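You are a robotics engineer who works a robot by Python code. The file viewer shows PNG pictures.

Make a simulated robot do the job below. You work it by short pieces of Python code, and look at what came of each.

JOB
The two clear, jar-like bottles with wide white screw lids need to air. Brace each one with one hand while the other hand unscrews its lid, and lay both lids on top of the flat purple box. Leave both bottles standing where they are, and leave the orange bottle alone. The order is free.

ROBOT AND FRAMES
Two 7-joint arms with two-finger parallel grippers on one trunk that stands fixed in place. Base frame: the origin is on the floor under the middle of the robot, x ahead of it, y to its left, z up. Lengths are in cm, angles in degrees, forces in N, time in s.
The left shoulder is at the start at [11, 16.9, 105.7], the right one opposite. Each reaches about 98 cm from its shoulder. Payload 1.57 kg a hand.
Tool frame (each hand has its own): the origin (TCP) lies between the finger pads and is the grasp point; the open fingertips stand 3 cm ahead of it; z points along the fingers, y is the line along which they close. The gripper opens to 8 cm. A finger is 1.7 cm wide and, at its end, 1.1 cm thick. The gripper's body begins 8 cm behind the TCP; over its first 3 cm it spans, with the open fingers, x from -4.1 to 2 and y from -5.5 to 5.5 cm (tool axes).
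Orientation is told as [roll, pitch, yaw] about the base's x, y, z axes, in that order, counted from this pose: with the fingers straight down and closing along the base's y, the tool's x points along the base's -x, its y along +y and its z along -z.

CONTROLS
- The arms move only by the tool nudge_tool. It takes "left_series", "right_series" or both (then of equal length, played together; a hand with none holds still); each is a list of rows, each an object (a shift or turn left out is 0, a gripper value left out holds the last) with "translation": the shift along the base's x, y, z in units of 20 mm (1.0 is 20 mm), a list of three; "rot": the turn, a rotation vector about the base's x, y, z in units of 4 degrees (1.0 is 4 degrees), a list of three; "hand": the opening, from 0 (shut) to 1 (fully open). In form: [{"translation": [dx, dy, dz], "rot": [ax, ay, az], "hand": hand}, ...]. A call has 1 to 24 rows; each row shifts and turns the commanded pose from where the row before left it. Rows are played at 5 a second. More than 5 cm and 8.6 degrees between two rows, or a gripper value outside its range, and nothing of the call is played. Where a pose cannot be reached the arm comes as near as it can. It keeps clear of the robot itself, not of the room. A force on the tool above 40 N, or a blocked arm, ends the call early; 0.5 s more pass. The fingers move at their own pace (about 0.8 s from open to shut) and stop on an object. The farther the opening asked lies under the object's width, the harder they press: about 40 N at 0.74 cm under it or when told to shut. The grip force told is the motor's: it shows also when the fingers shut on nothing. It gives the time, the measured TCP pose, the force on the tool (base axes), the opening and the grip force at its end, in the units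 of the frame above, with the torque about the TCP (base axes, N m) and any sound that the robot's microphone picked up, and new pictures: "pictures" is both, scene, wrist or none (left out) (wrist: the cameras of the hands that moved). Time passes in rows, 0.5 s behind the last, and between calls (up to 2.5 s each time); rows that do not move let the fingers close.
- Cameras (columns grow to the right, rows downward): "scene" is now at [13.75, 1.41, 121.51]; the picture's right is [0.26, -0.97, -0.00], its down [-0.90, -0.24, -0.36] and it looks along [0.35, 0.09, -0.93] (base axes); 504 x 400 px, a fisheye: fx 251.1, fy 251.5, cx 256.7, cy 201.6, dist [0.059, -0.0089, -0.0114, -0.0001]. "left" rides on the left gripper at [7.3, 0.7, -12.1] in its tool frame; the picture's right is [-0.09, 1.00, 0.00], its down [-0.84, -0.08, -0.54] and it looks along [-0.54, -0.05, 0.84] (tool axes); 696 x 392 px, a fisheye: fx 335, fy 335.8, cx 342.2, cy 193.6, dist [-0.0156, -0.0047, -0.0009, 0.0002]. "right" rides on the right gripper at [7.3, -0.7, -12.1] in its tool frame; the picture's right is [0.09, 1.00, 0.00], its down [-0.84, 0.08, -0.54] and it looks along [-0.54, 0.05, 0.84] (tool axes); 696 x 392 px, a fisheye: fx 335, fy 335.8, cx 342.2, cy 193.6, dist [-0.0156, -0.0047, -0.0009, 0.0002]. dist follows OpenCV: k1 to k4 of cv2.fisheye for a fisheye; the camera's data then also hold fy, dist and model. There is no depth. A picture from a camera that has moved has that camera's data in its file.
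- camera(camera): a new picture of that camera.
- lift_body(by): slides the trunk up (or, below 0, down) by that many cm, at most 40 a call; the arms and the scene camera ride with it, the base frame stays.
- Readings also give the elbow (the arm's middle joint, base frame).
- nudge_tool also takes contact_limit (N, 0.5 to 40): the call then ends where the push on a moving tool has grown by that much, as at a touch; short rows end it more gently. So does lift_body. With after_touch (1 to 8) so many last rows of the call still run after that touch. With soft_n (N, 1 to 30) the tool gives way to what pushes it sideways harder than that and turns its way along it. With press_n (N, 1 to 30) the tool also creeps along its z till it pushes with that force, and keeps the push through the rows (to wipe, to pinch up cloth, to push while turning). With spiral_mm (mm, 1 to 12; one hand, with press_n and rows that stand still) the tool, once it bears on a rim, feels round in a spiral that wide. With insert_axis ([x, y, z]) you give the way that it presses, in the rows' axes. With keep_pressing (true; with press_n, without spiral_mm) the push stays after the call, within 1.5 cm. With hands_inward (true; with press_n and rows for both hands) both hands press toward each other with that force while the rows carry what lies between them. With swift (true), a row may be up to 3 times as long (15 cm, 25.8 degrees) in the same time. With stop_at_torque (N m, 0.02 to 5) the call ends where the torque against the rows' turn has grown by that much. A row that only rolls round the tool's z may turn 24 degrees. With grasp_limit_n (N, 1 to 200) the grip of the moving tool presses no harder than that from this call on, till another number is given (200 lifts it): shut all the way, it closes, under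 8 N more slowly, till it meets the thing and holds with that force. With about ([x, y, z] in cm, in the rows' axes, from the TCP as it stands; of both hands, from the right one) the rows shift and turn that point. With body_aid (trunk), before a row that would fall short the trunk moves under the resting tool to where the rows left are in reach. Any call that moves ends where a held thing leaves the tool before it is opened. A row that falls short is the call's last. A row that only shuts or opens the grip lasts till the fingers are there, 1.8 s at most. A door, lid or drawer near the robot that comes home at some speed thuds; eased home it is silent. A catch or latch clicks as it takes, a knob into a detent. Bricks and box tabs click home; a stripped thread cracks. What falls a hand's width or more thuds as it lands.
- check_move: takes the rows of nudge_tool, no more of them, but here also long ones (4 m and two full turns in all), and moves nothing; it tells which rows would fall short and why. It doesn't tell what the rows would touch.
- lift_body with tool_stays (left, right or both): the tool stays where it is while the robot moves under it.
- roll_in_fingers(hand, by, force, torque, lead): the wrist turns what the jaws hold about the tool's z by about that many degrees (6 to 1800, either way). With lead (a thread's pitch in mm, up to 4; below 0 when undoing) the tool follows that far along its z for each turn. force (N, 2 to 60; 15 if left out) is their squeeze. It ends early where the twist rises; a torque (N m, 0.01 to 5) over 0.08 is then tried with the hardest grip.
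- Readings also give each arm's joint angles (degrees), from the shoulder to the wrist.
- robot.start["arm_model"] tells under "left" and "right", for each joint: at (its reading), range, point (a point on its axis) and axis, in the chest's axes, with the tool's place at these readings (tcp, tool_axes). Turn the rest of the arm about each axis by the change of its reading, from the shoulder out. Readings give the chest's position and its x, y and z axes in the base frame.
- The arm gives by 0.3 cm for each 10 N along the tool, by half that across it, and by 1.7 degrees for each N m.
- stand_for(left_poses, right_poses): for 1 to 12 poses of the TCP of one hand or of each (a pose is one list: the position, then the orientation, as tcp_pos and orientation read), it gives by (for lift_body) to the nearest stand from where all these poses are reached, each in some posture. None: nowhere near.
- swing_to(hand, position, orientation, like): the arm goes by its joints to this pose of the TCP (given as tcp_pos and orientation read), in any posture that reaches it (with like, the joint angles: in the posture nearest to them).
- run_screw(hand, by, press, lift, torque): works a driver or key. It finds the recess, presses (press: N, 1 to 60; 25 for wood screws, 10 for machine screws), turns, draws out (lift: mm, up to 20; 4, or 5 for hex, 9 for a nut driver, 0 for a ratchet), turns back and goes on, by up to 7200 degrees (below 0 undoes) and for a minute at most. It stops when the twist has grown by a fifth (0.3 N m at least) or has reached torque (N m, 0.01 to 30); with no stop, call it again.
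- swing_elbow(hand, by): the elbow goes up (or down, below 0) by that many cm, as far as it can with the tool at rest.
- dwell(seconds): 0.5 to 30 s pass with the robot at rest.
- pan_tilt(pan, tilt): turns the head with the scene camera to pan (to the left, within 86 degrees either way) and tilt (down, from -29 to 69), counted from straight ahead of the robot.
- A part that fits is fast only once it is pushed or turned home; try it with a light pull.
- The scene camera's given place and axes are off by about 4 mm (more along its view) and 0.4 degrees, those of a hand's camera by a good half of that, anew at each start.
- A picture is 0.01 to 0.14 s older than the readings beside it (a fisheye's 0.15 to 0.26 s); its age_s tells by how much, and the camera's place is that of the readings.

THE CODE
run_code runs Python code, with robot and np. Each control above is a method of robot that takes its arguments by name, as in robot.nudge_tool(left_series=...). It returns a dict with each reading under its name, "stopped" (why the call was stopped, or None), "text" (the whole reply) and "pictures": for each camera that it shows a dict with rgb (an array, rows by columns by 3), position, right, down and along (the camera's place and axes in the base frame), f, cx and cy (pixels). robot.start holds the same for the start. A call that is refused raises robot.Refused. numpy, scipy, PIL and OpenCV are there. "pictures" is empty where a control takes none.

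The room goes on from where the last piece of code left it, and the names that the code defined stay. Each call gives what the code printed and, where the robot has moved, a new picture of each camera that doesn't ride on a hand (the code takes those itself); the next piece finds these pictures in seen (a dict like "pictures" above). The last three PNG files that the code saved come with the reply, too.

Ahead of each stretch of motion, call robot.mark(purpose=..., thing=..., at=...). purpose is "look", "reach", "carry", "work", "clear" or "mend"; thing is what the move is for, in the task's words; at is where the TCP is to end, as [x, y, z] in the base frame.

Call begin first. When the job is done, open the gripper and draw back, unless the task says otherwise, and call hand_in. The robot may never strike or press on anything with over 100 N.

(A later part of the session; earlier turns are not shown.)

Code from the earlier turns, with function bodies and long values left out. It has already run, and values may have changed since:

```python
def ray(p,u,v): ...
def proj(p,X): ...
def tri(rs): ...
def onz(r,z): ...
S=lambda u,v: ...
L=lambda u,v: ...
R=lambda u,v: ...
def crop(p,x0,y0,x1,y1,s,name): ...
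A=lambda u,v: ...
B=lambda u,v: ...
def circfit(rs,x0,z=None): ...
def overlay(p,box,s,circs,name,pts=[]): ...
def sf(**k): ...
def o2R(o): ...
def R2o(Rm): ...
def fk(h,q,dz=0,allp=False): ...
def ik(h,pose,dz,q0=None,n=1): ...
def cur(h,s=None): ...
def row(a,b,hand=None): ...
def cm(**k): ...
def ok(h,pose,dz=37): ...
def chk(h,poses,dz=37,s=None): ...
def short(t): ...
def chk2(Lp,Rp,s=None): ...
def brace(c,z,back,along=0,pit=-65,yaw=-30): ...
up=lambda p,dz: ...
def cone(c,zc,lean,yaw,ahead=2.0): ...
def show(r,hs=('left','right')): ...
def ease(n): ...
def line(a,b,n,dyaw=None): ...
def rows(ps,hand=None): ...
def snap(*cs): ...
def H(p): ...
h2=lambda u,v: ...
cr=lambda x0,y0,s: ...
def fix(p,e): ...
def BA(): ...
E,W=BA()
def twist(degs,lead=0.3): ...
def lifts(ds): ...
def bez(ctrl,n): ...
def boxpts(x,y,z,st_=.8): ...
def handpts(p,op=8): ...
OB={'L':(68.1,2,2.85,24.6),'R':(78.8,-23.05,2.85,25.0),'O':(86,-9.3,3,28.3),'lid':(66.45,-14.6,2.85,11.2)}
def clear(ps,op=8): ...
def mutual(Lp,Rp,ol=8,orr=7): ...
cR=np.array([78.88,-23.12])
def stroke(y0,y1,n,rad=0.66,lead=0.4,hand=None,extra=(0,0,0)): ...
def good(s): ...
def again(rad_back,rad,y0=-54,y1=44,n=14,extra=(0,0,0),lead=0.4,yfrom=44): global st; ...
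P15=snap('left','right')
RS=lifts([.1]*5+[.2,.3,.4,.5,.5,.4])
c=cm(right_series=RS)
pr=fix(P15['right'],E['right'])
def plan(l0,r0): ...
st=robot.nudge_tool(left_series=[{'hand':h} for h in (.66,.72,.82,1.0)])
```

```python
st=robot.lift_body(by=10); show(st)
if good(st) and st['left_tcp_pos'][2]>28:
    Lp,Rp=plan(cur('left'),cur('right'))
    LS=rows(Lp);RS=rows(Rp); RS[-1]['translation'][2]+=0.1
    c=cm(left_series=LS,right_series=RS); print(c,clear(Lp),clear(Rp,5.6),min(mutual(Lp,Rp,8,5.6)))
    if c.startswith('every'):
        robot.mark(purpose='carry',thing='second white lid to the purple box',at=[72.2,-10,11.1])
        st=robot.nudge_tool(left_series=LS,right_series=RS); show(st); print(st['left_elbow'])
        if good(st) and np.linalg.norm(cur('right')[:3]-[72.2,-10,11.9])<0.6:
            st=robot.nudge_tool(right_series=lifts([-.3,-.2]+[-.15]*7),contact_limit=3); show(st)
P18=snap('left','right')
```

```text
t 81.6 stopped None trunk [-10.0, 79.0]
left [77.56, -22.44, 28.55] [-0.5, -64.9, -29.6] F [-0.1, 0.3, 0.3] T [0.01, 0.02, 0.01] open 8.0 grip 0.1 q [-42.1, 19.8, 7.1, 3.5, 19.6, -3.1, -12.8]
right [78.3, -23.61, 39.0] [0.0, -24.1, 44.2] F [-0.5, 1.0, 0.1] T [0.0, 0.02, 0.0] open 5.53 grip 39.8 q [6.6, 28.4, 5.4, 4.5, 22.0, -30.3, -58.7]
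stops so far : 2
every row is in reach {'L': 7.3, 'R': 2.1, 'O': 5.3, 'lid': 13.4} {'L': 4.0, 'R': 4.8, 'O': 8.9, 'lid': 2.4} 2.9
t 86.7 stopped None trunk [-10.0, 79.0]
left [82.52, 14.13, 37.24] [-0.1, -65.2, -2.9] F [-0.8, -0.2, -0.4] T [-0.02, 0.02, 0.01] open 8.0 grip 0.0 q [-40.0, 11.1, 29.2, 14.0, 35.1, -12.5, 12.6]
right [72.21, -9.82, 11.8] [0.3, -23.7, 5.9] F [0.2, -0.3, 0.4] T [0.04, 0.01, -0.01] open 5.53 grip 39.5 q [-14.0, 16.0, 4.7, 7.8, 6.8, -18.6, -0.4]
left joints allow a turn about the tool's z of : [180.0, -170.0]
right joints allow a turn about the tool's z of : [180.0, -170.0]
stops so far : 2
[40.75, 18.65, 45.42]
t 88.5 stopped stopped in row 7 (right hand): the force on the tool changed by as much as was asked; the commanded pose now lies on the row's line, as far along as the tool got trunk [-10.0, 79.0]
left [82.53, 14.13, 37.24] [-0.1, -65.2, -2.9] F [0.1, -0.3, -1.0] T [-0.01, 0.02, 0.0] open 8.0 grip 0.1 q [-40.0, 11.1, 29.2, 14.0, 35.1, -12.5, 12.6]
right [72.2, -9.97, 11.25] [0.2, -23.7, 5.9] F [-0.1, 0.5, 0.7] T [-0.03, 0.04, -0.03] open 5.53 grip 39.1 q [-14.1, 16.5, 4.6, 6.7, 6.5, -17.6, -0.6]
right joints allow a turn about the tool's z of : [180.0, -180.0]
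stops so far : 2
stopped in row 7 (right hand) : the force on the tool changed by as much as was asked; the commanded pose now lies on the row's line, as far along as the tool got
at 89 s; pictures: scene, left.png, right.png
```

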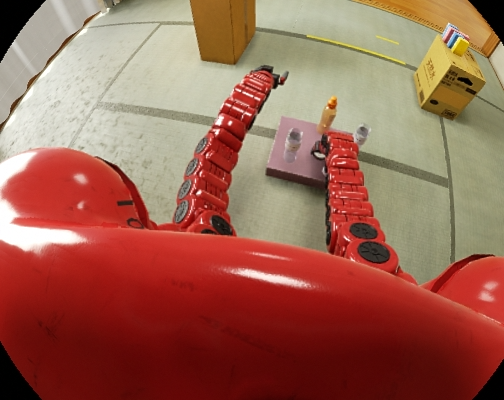

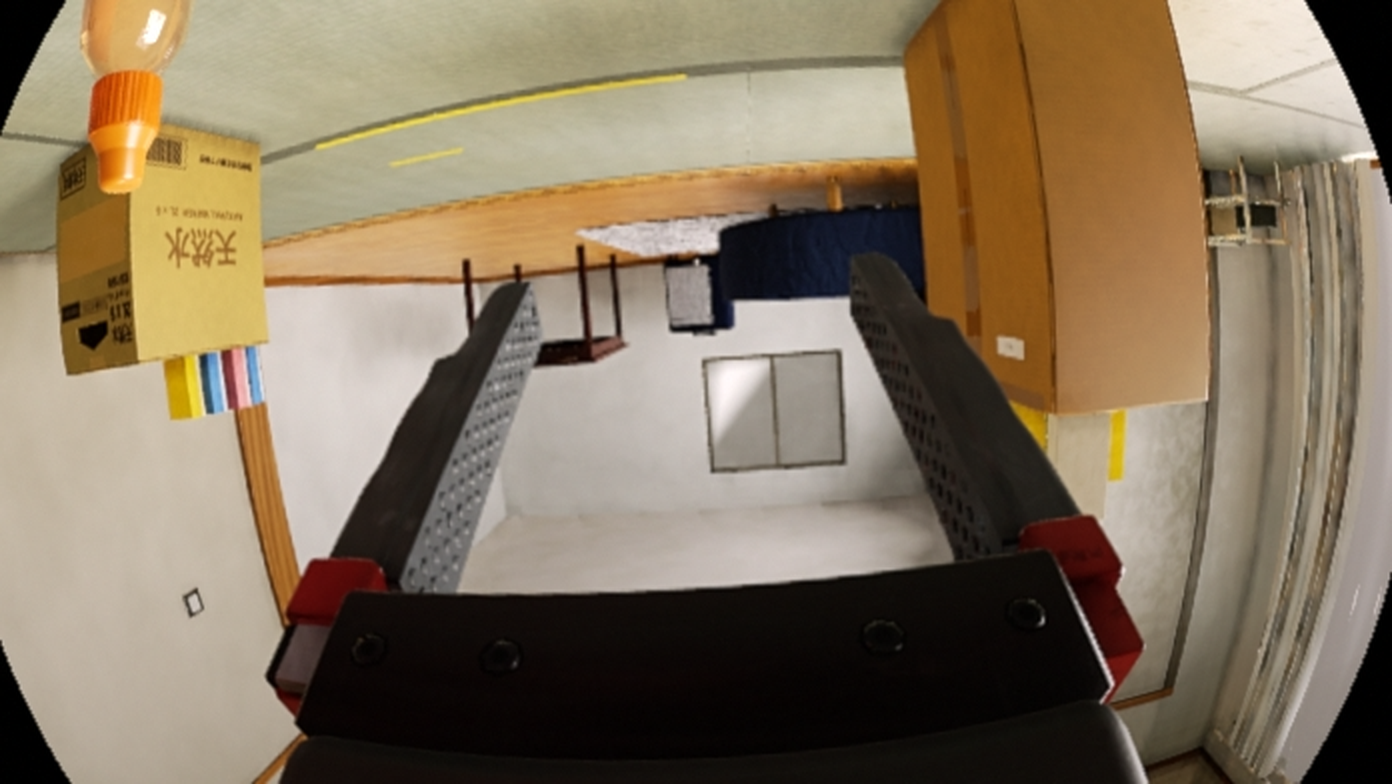

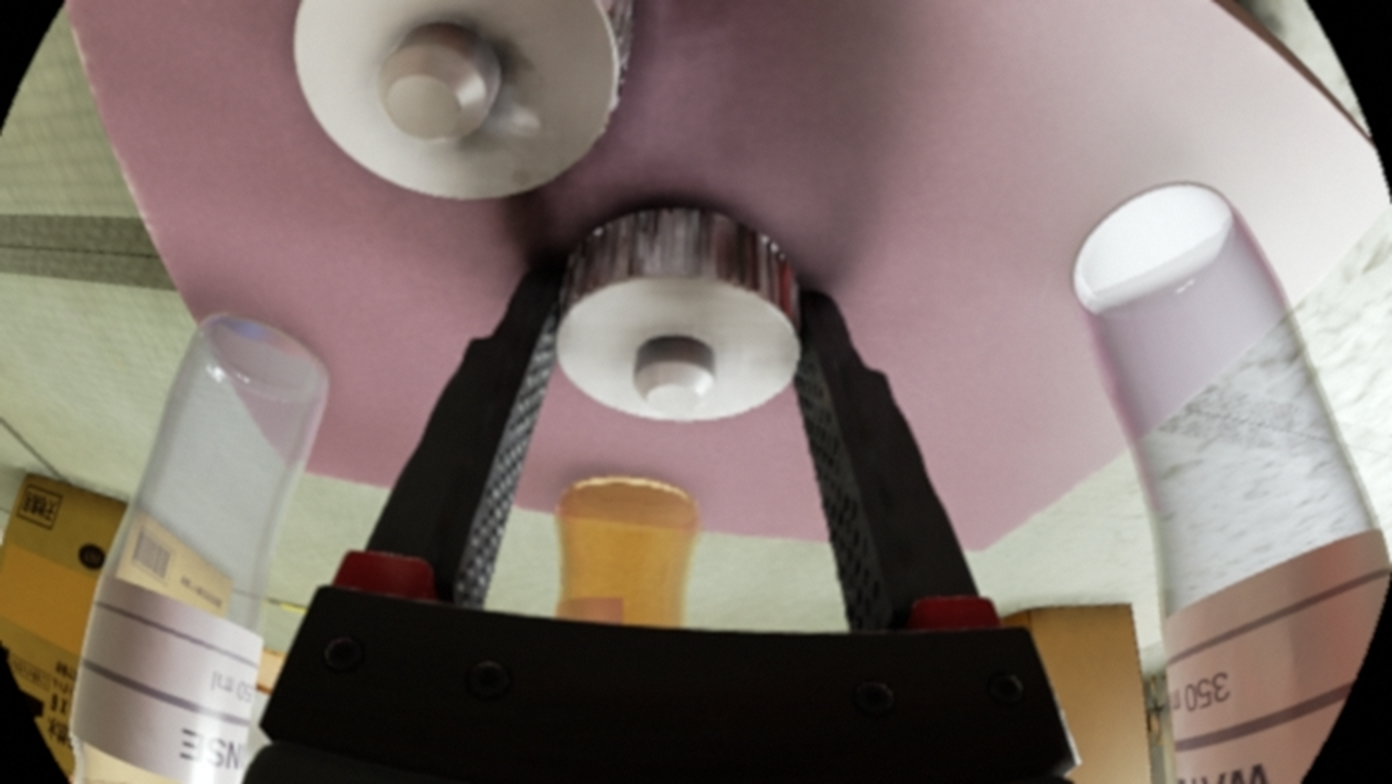

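```python
robot.mark(purpose='clear',thing='second white lid',at=[72.2,-10,36.2])
st=robot.nudge_tool(right_series=[{'hand':0.74},{'translation':[0,0,0.05],'hand':1.0},{'hand':1.0}]); show(st,['right'])
if good(st) and st['right_opening']>7.5:
    st=robot.lift_body(by=25); show(st)
P19=snap('right','scene')
crop(P19['scene'],230,90,400,230,7,'a.png')
```

```text
t 89.8 stopped None trunk [-10.0, 79.0]
right [72.21, -9.94, 11.25] [0.1, -23.7, 6.0] F [-0.1, 0.6, 0.3] T [-0.02, 0.02, -0.03] open 8.02 grip 0.0 q [-14.1, 16.6, 4.6, 6.6, 6.4, -17.6, -0.6]
right joints allow a turn about the tool's z of : [180.0, -180.0]
stops so far : 2
t 93.5 stopped None trunk [-35.0, 54.0]
left [82.45, 14.01, 62.18] [-0.1, -65.2, -2.9] F [0.2, -0.8, 0.2] T [0.0, -0.02, 0.0] open 8.0 grip 0.1 q [-40.0, 11.0, 29.1, 14.0, 34.9, -12.5, 12.8]
right [72.24, -9.85, 36.08] [0.3, -23.9, 6.0] F [-0.6, -0.7, -0.2] T [0.02, 0.03, 0.02] open 7.99 grip 0.1 q [-14.0, 16.3, 4.5, 6.9, 6.5, -17.6, -0.4]
stops so far : 2
at 93 s; pictures: scene, right.png, a.png
```

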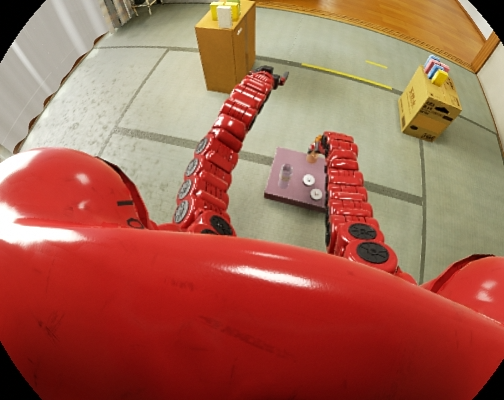

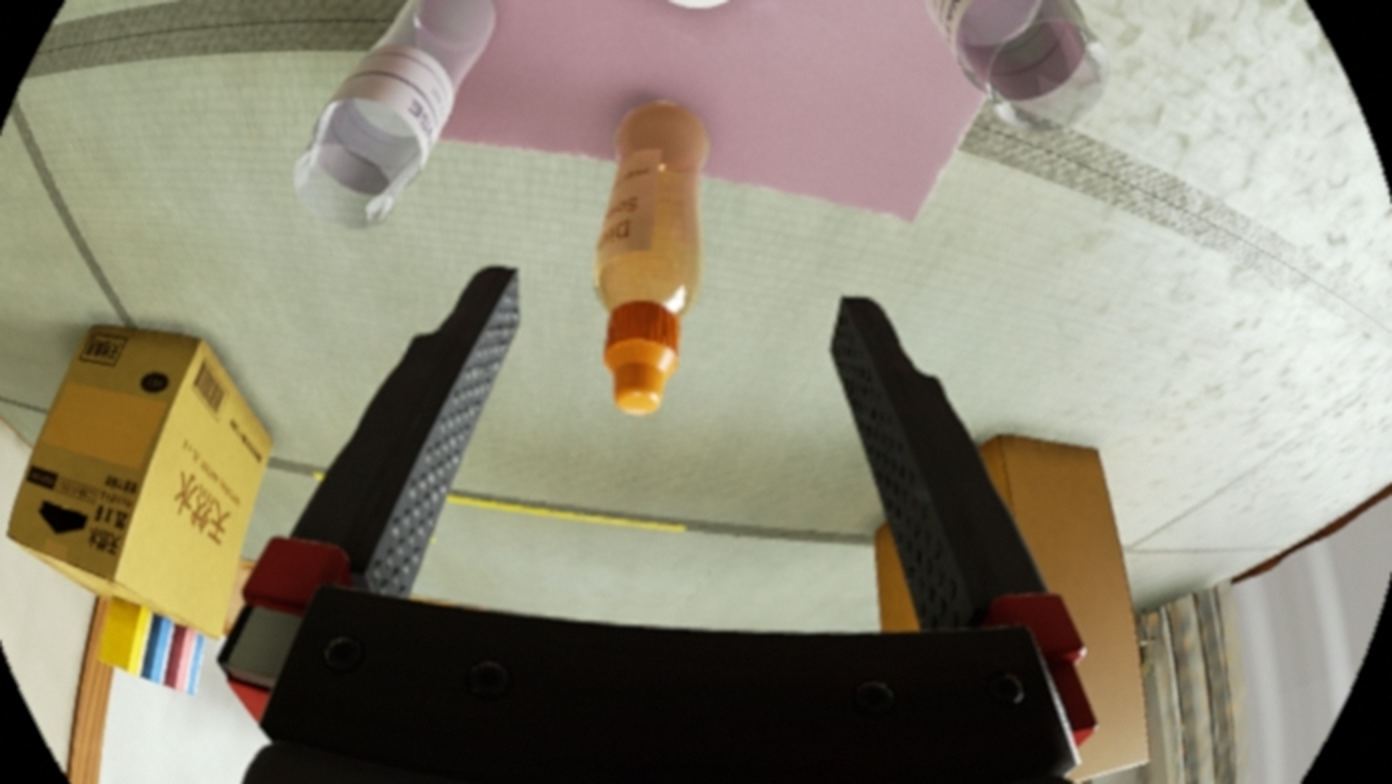

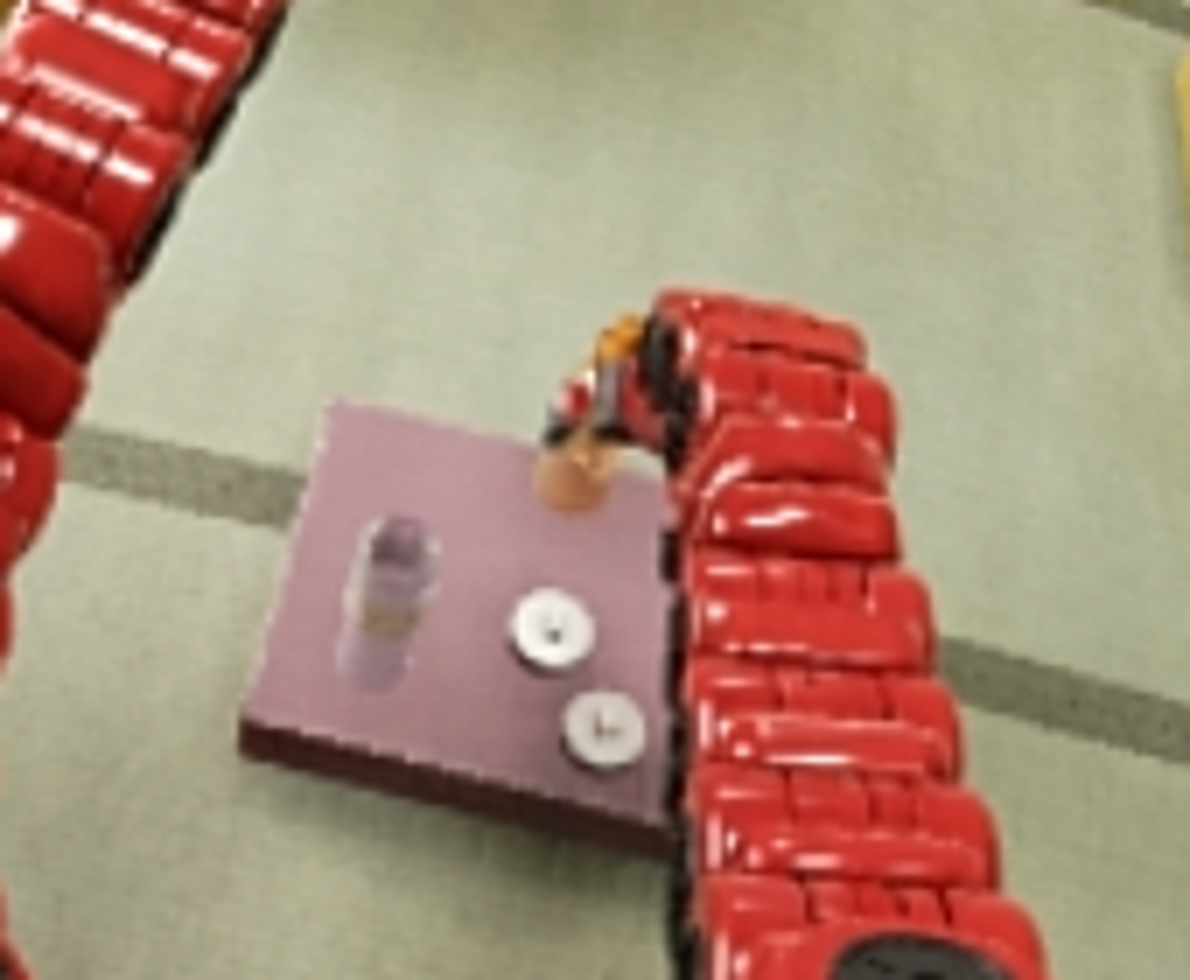

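```python
pr=fix(P19['right'],E['right']); c19=cr(230,90,7)
print('far mouth',onz(H(pr)(344,186),24.6),'near mouth',onz(ray(P19['scene'],*c19(400,547)),24.6),'orange',onz(H(pr)(637,403),28.2))
print('lids',onz(ray(P19['scene'],*c19(553,627)),9.9),onz(ray(P19['scene'],*c19(604,729)),9.9))
print(clear([cur('right')]),clear([cur('left')]))
```

```text
far mouth [ 78.58 -22.8   24.6 ] near mouth [67.54  2.47 24.6 ] orange [86.29 -9.36 28.2 ]
lids [72.54 -9.17  9.9 ] [ 65.82 -14.02   9.9 ]
{'L': 9.7, 'R': 10.8, 'O': 10.6, 'lid': 22.1} {'L': 34.4, 'R': 46.0, 'O': 35.2, 'lid': 52.8}
at 93 s; pictures: none, as the robot has not moved
```

Request:
hand_in()

```text
Handed in.
```

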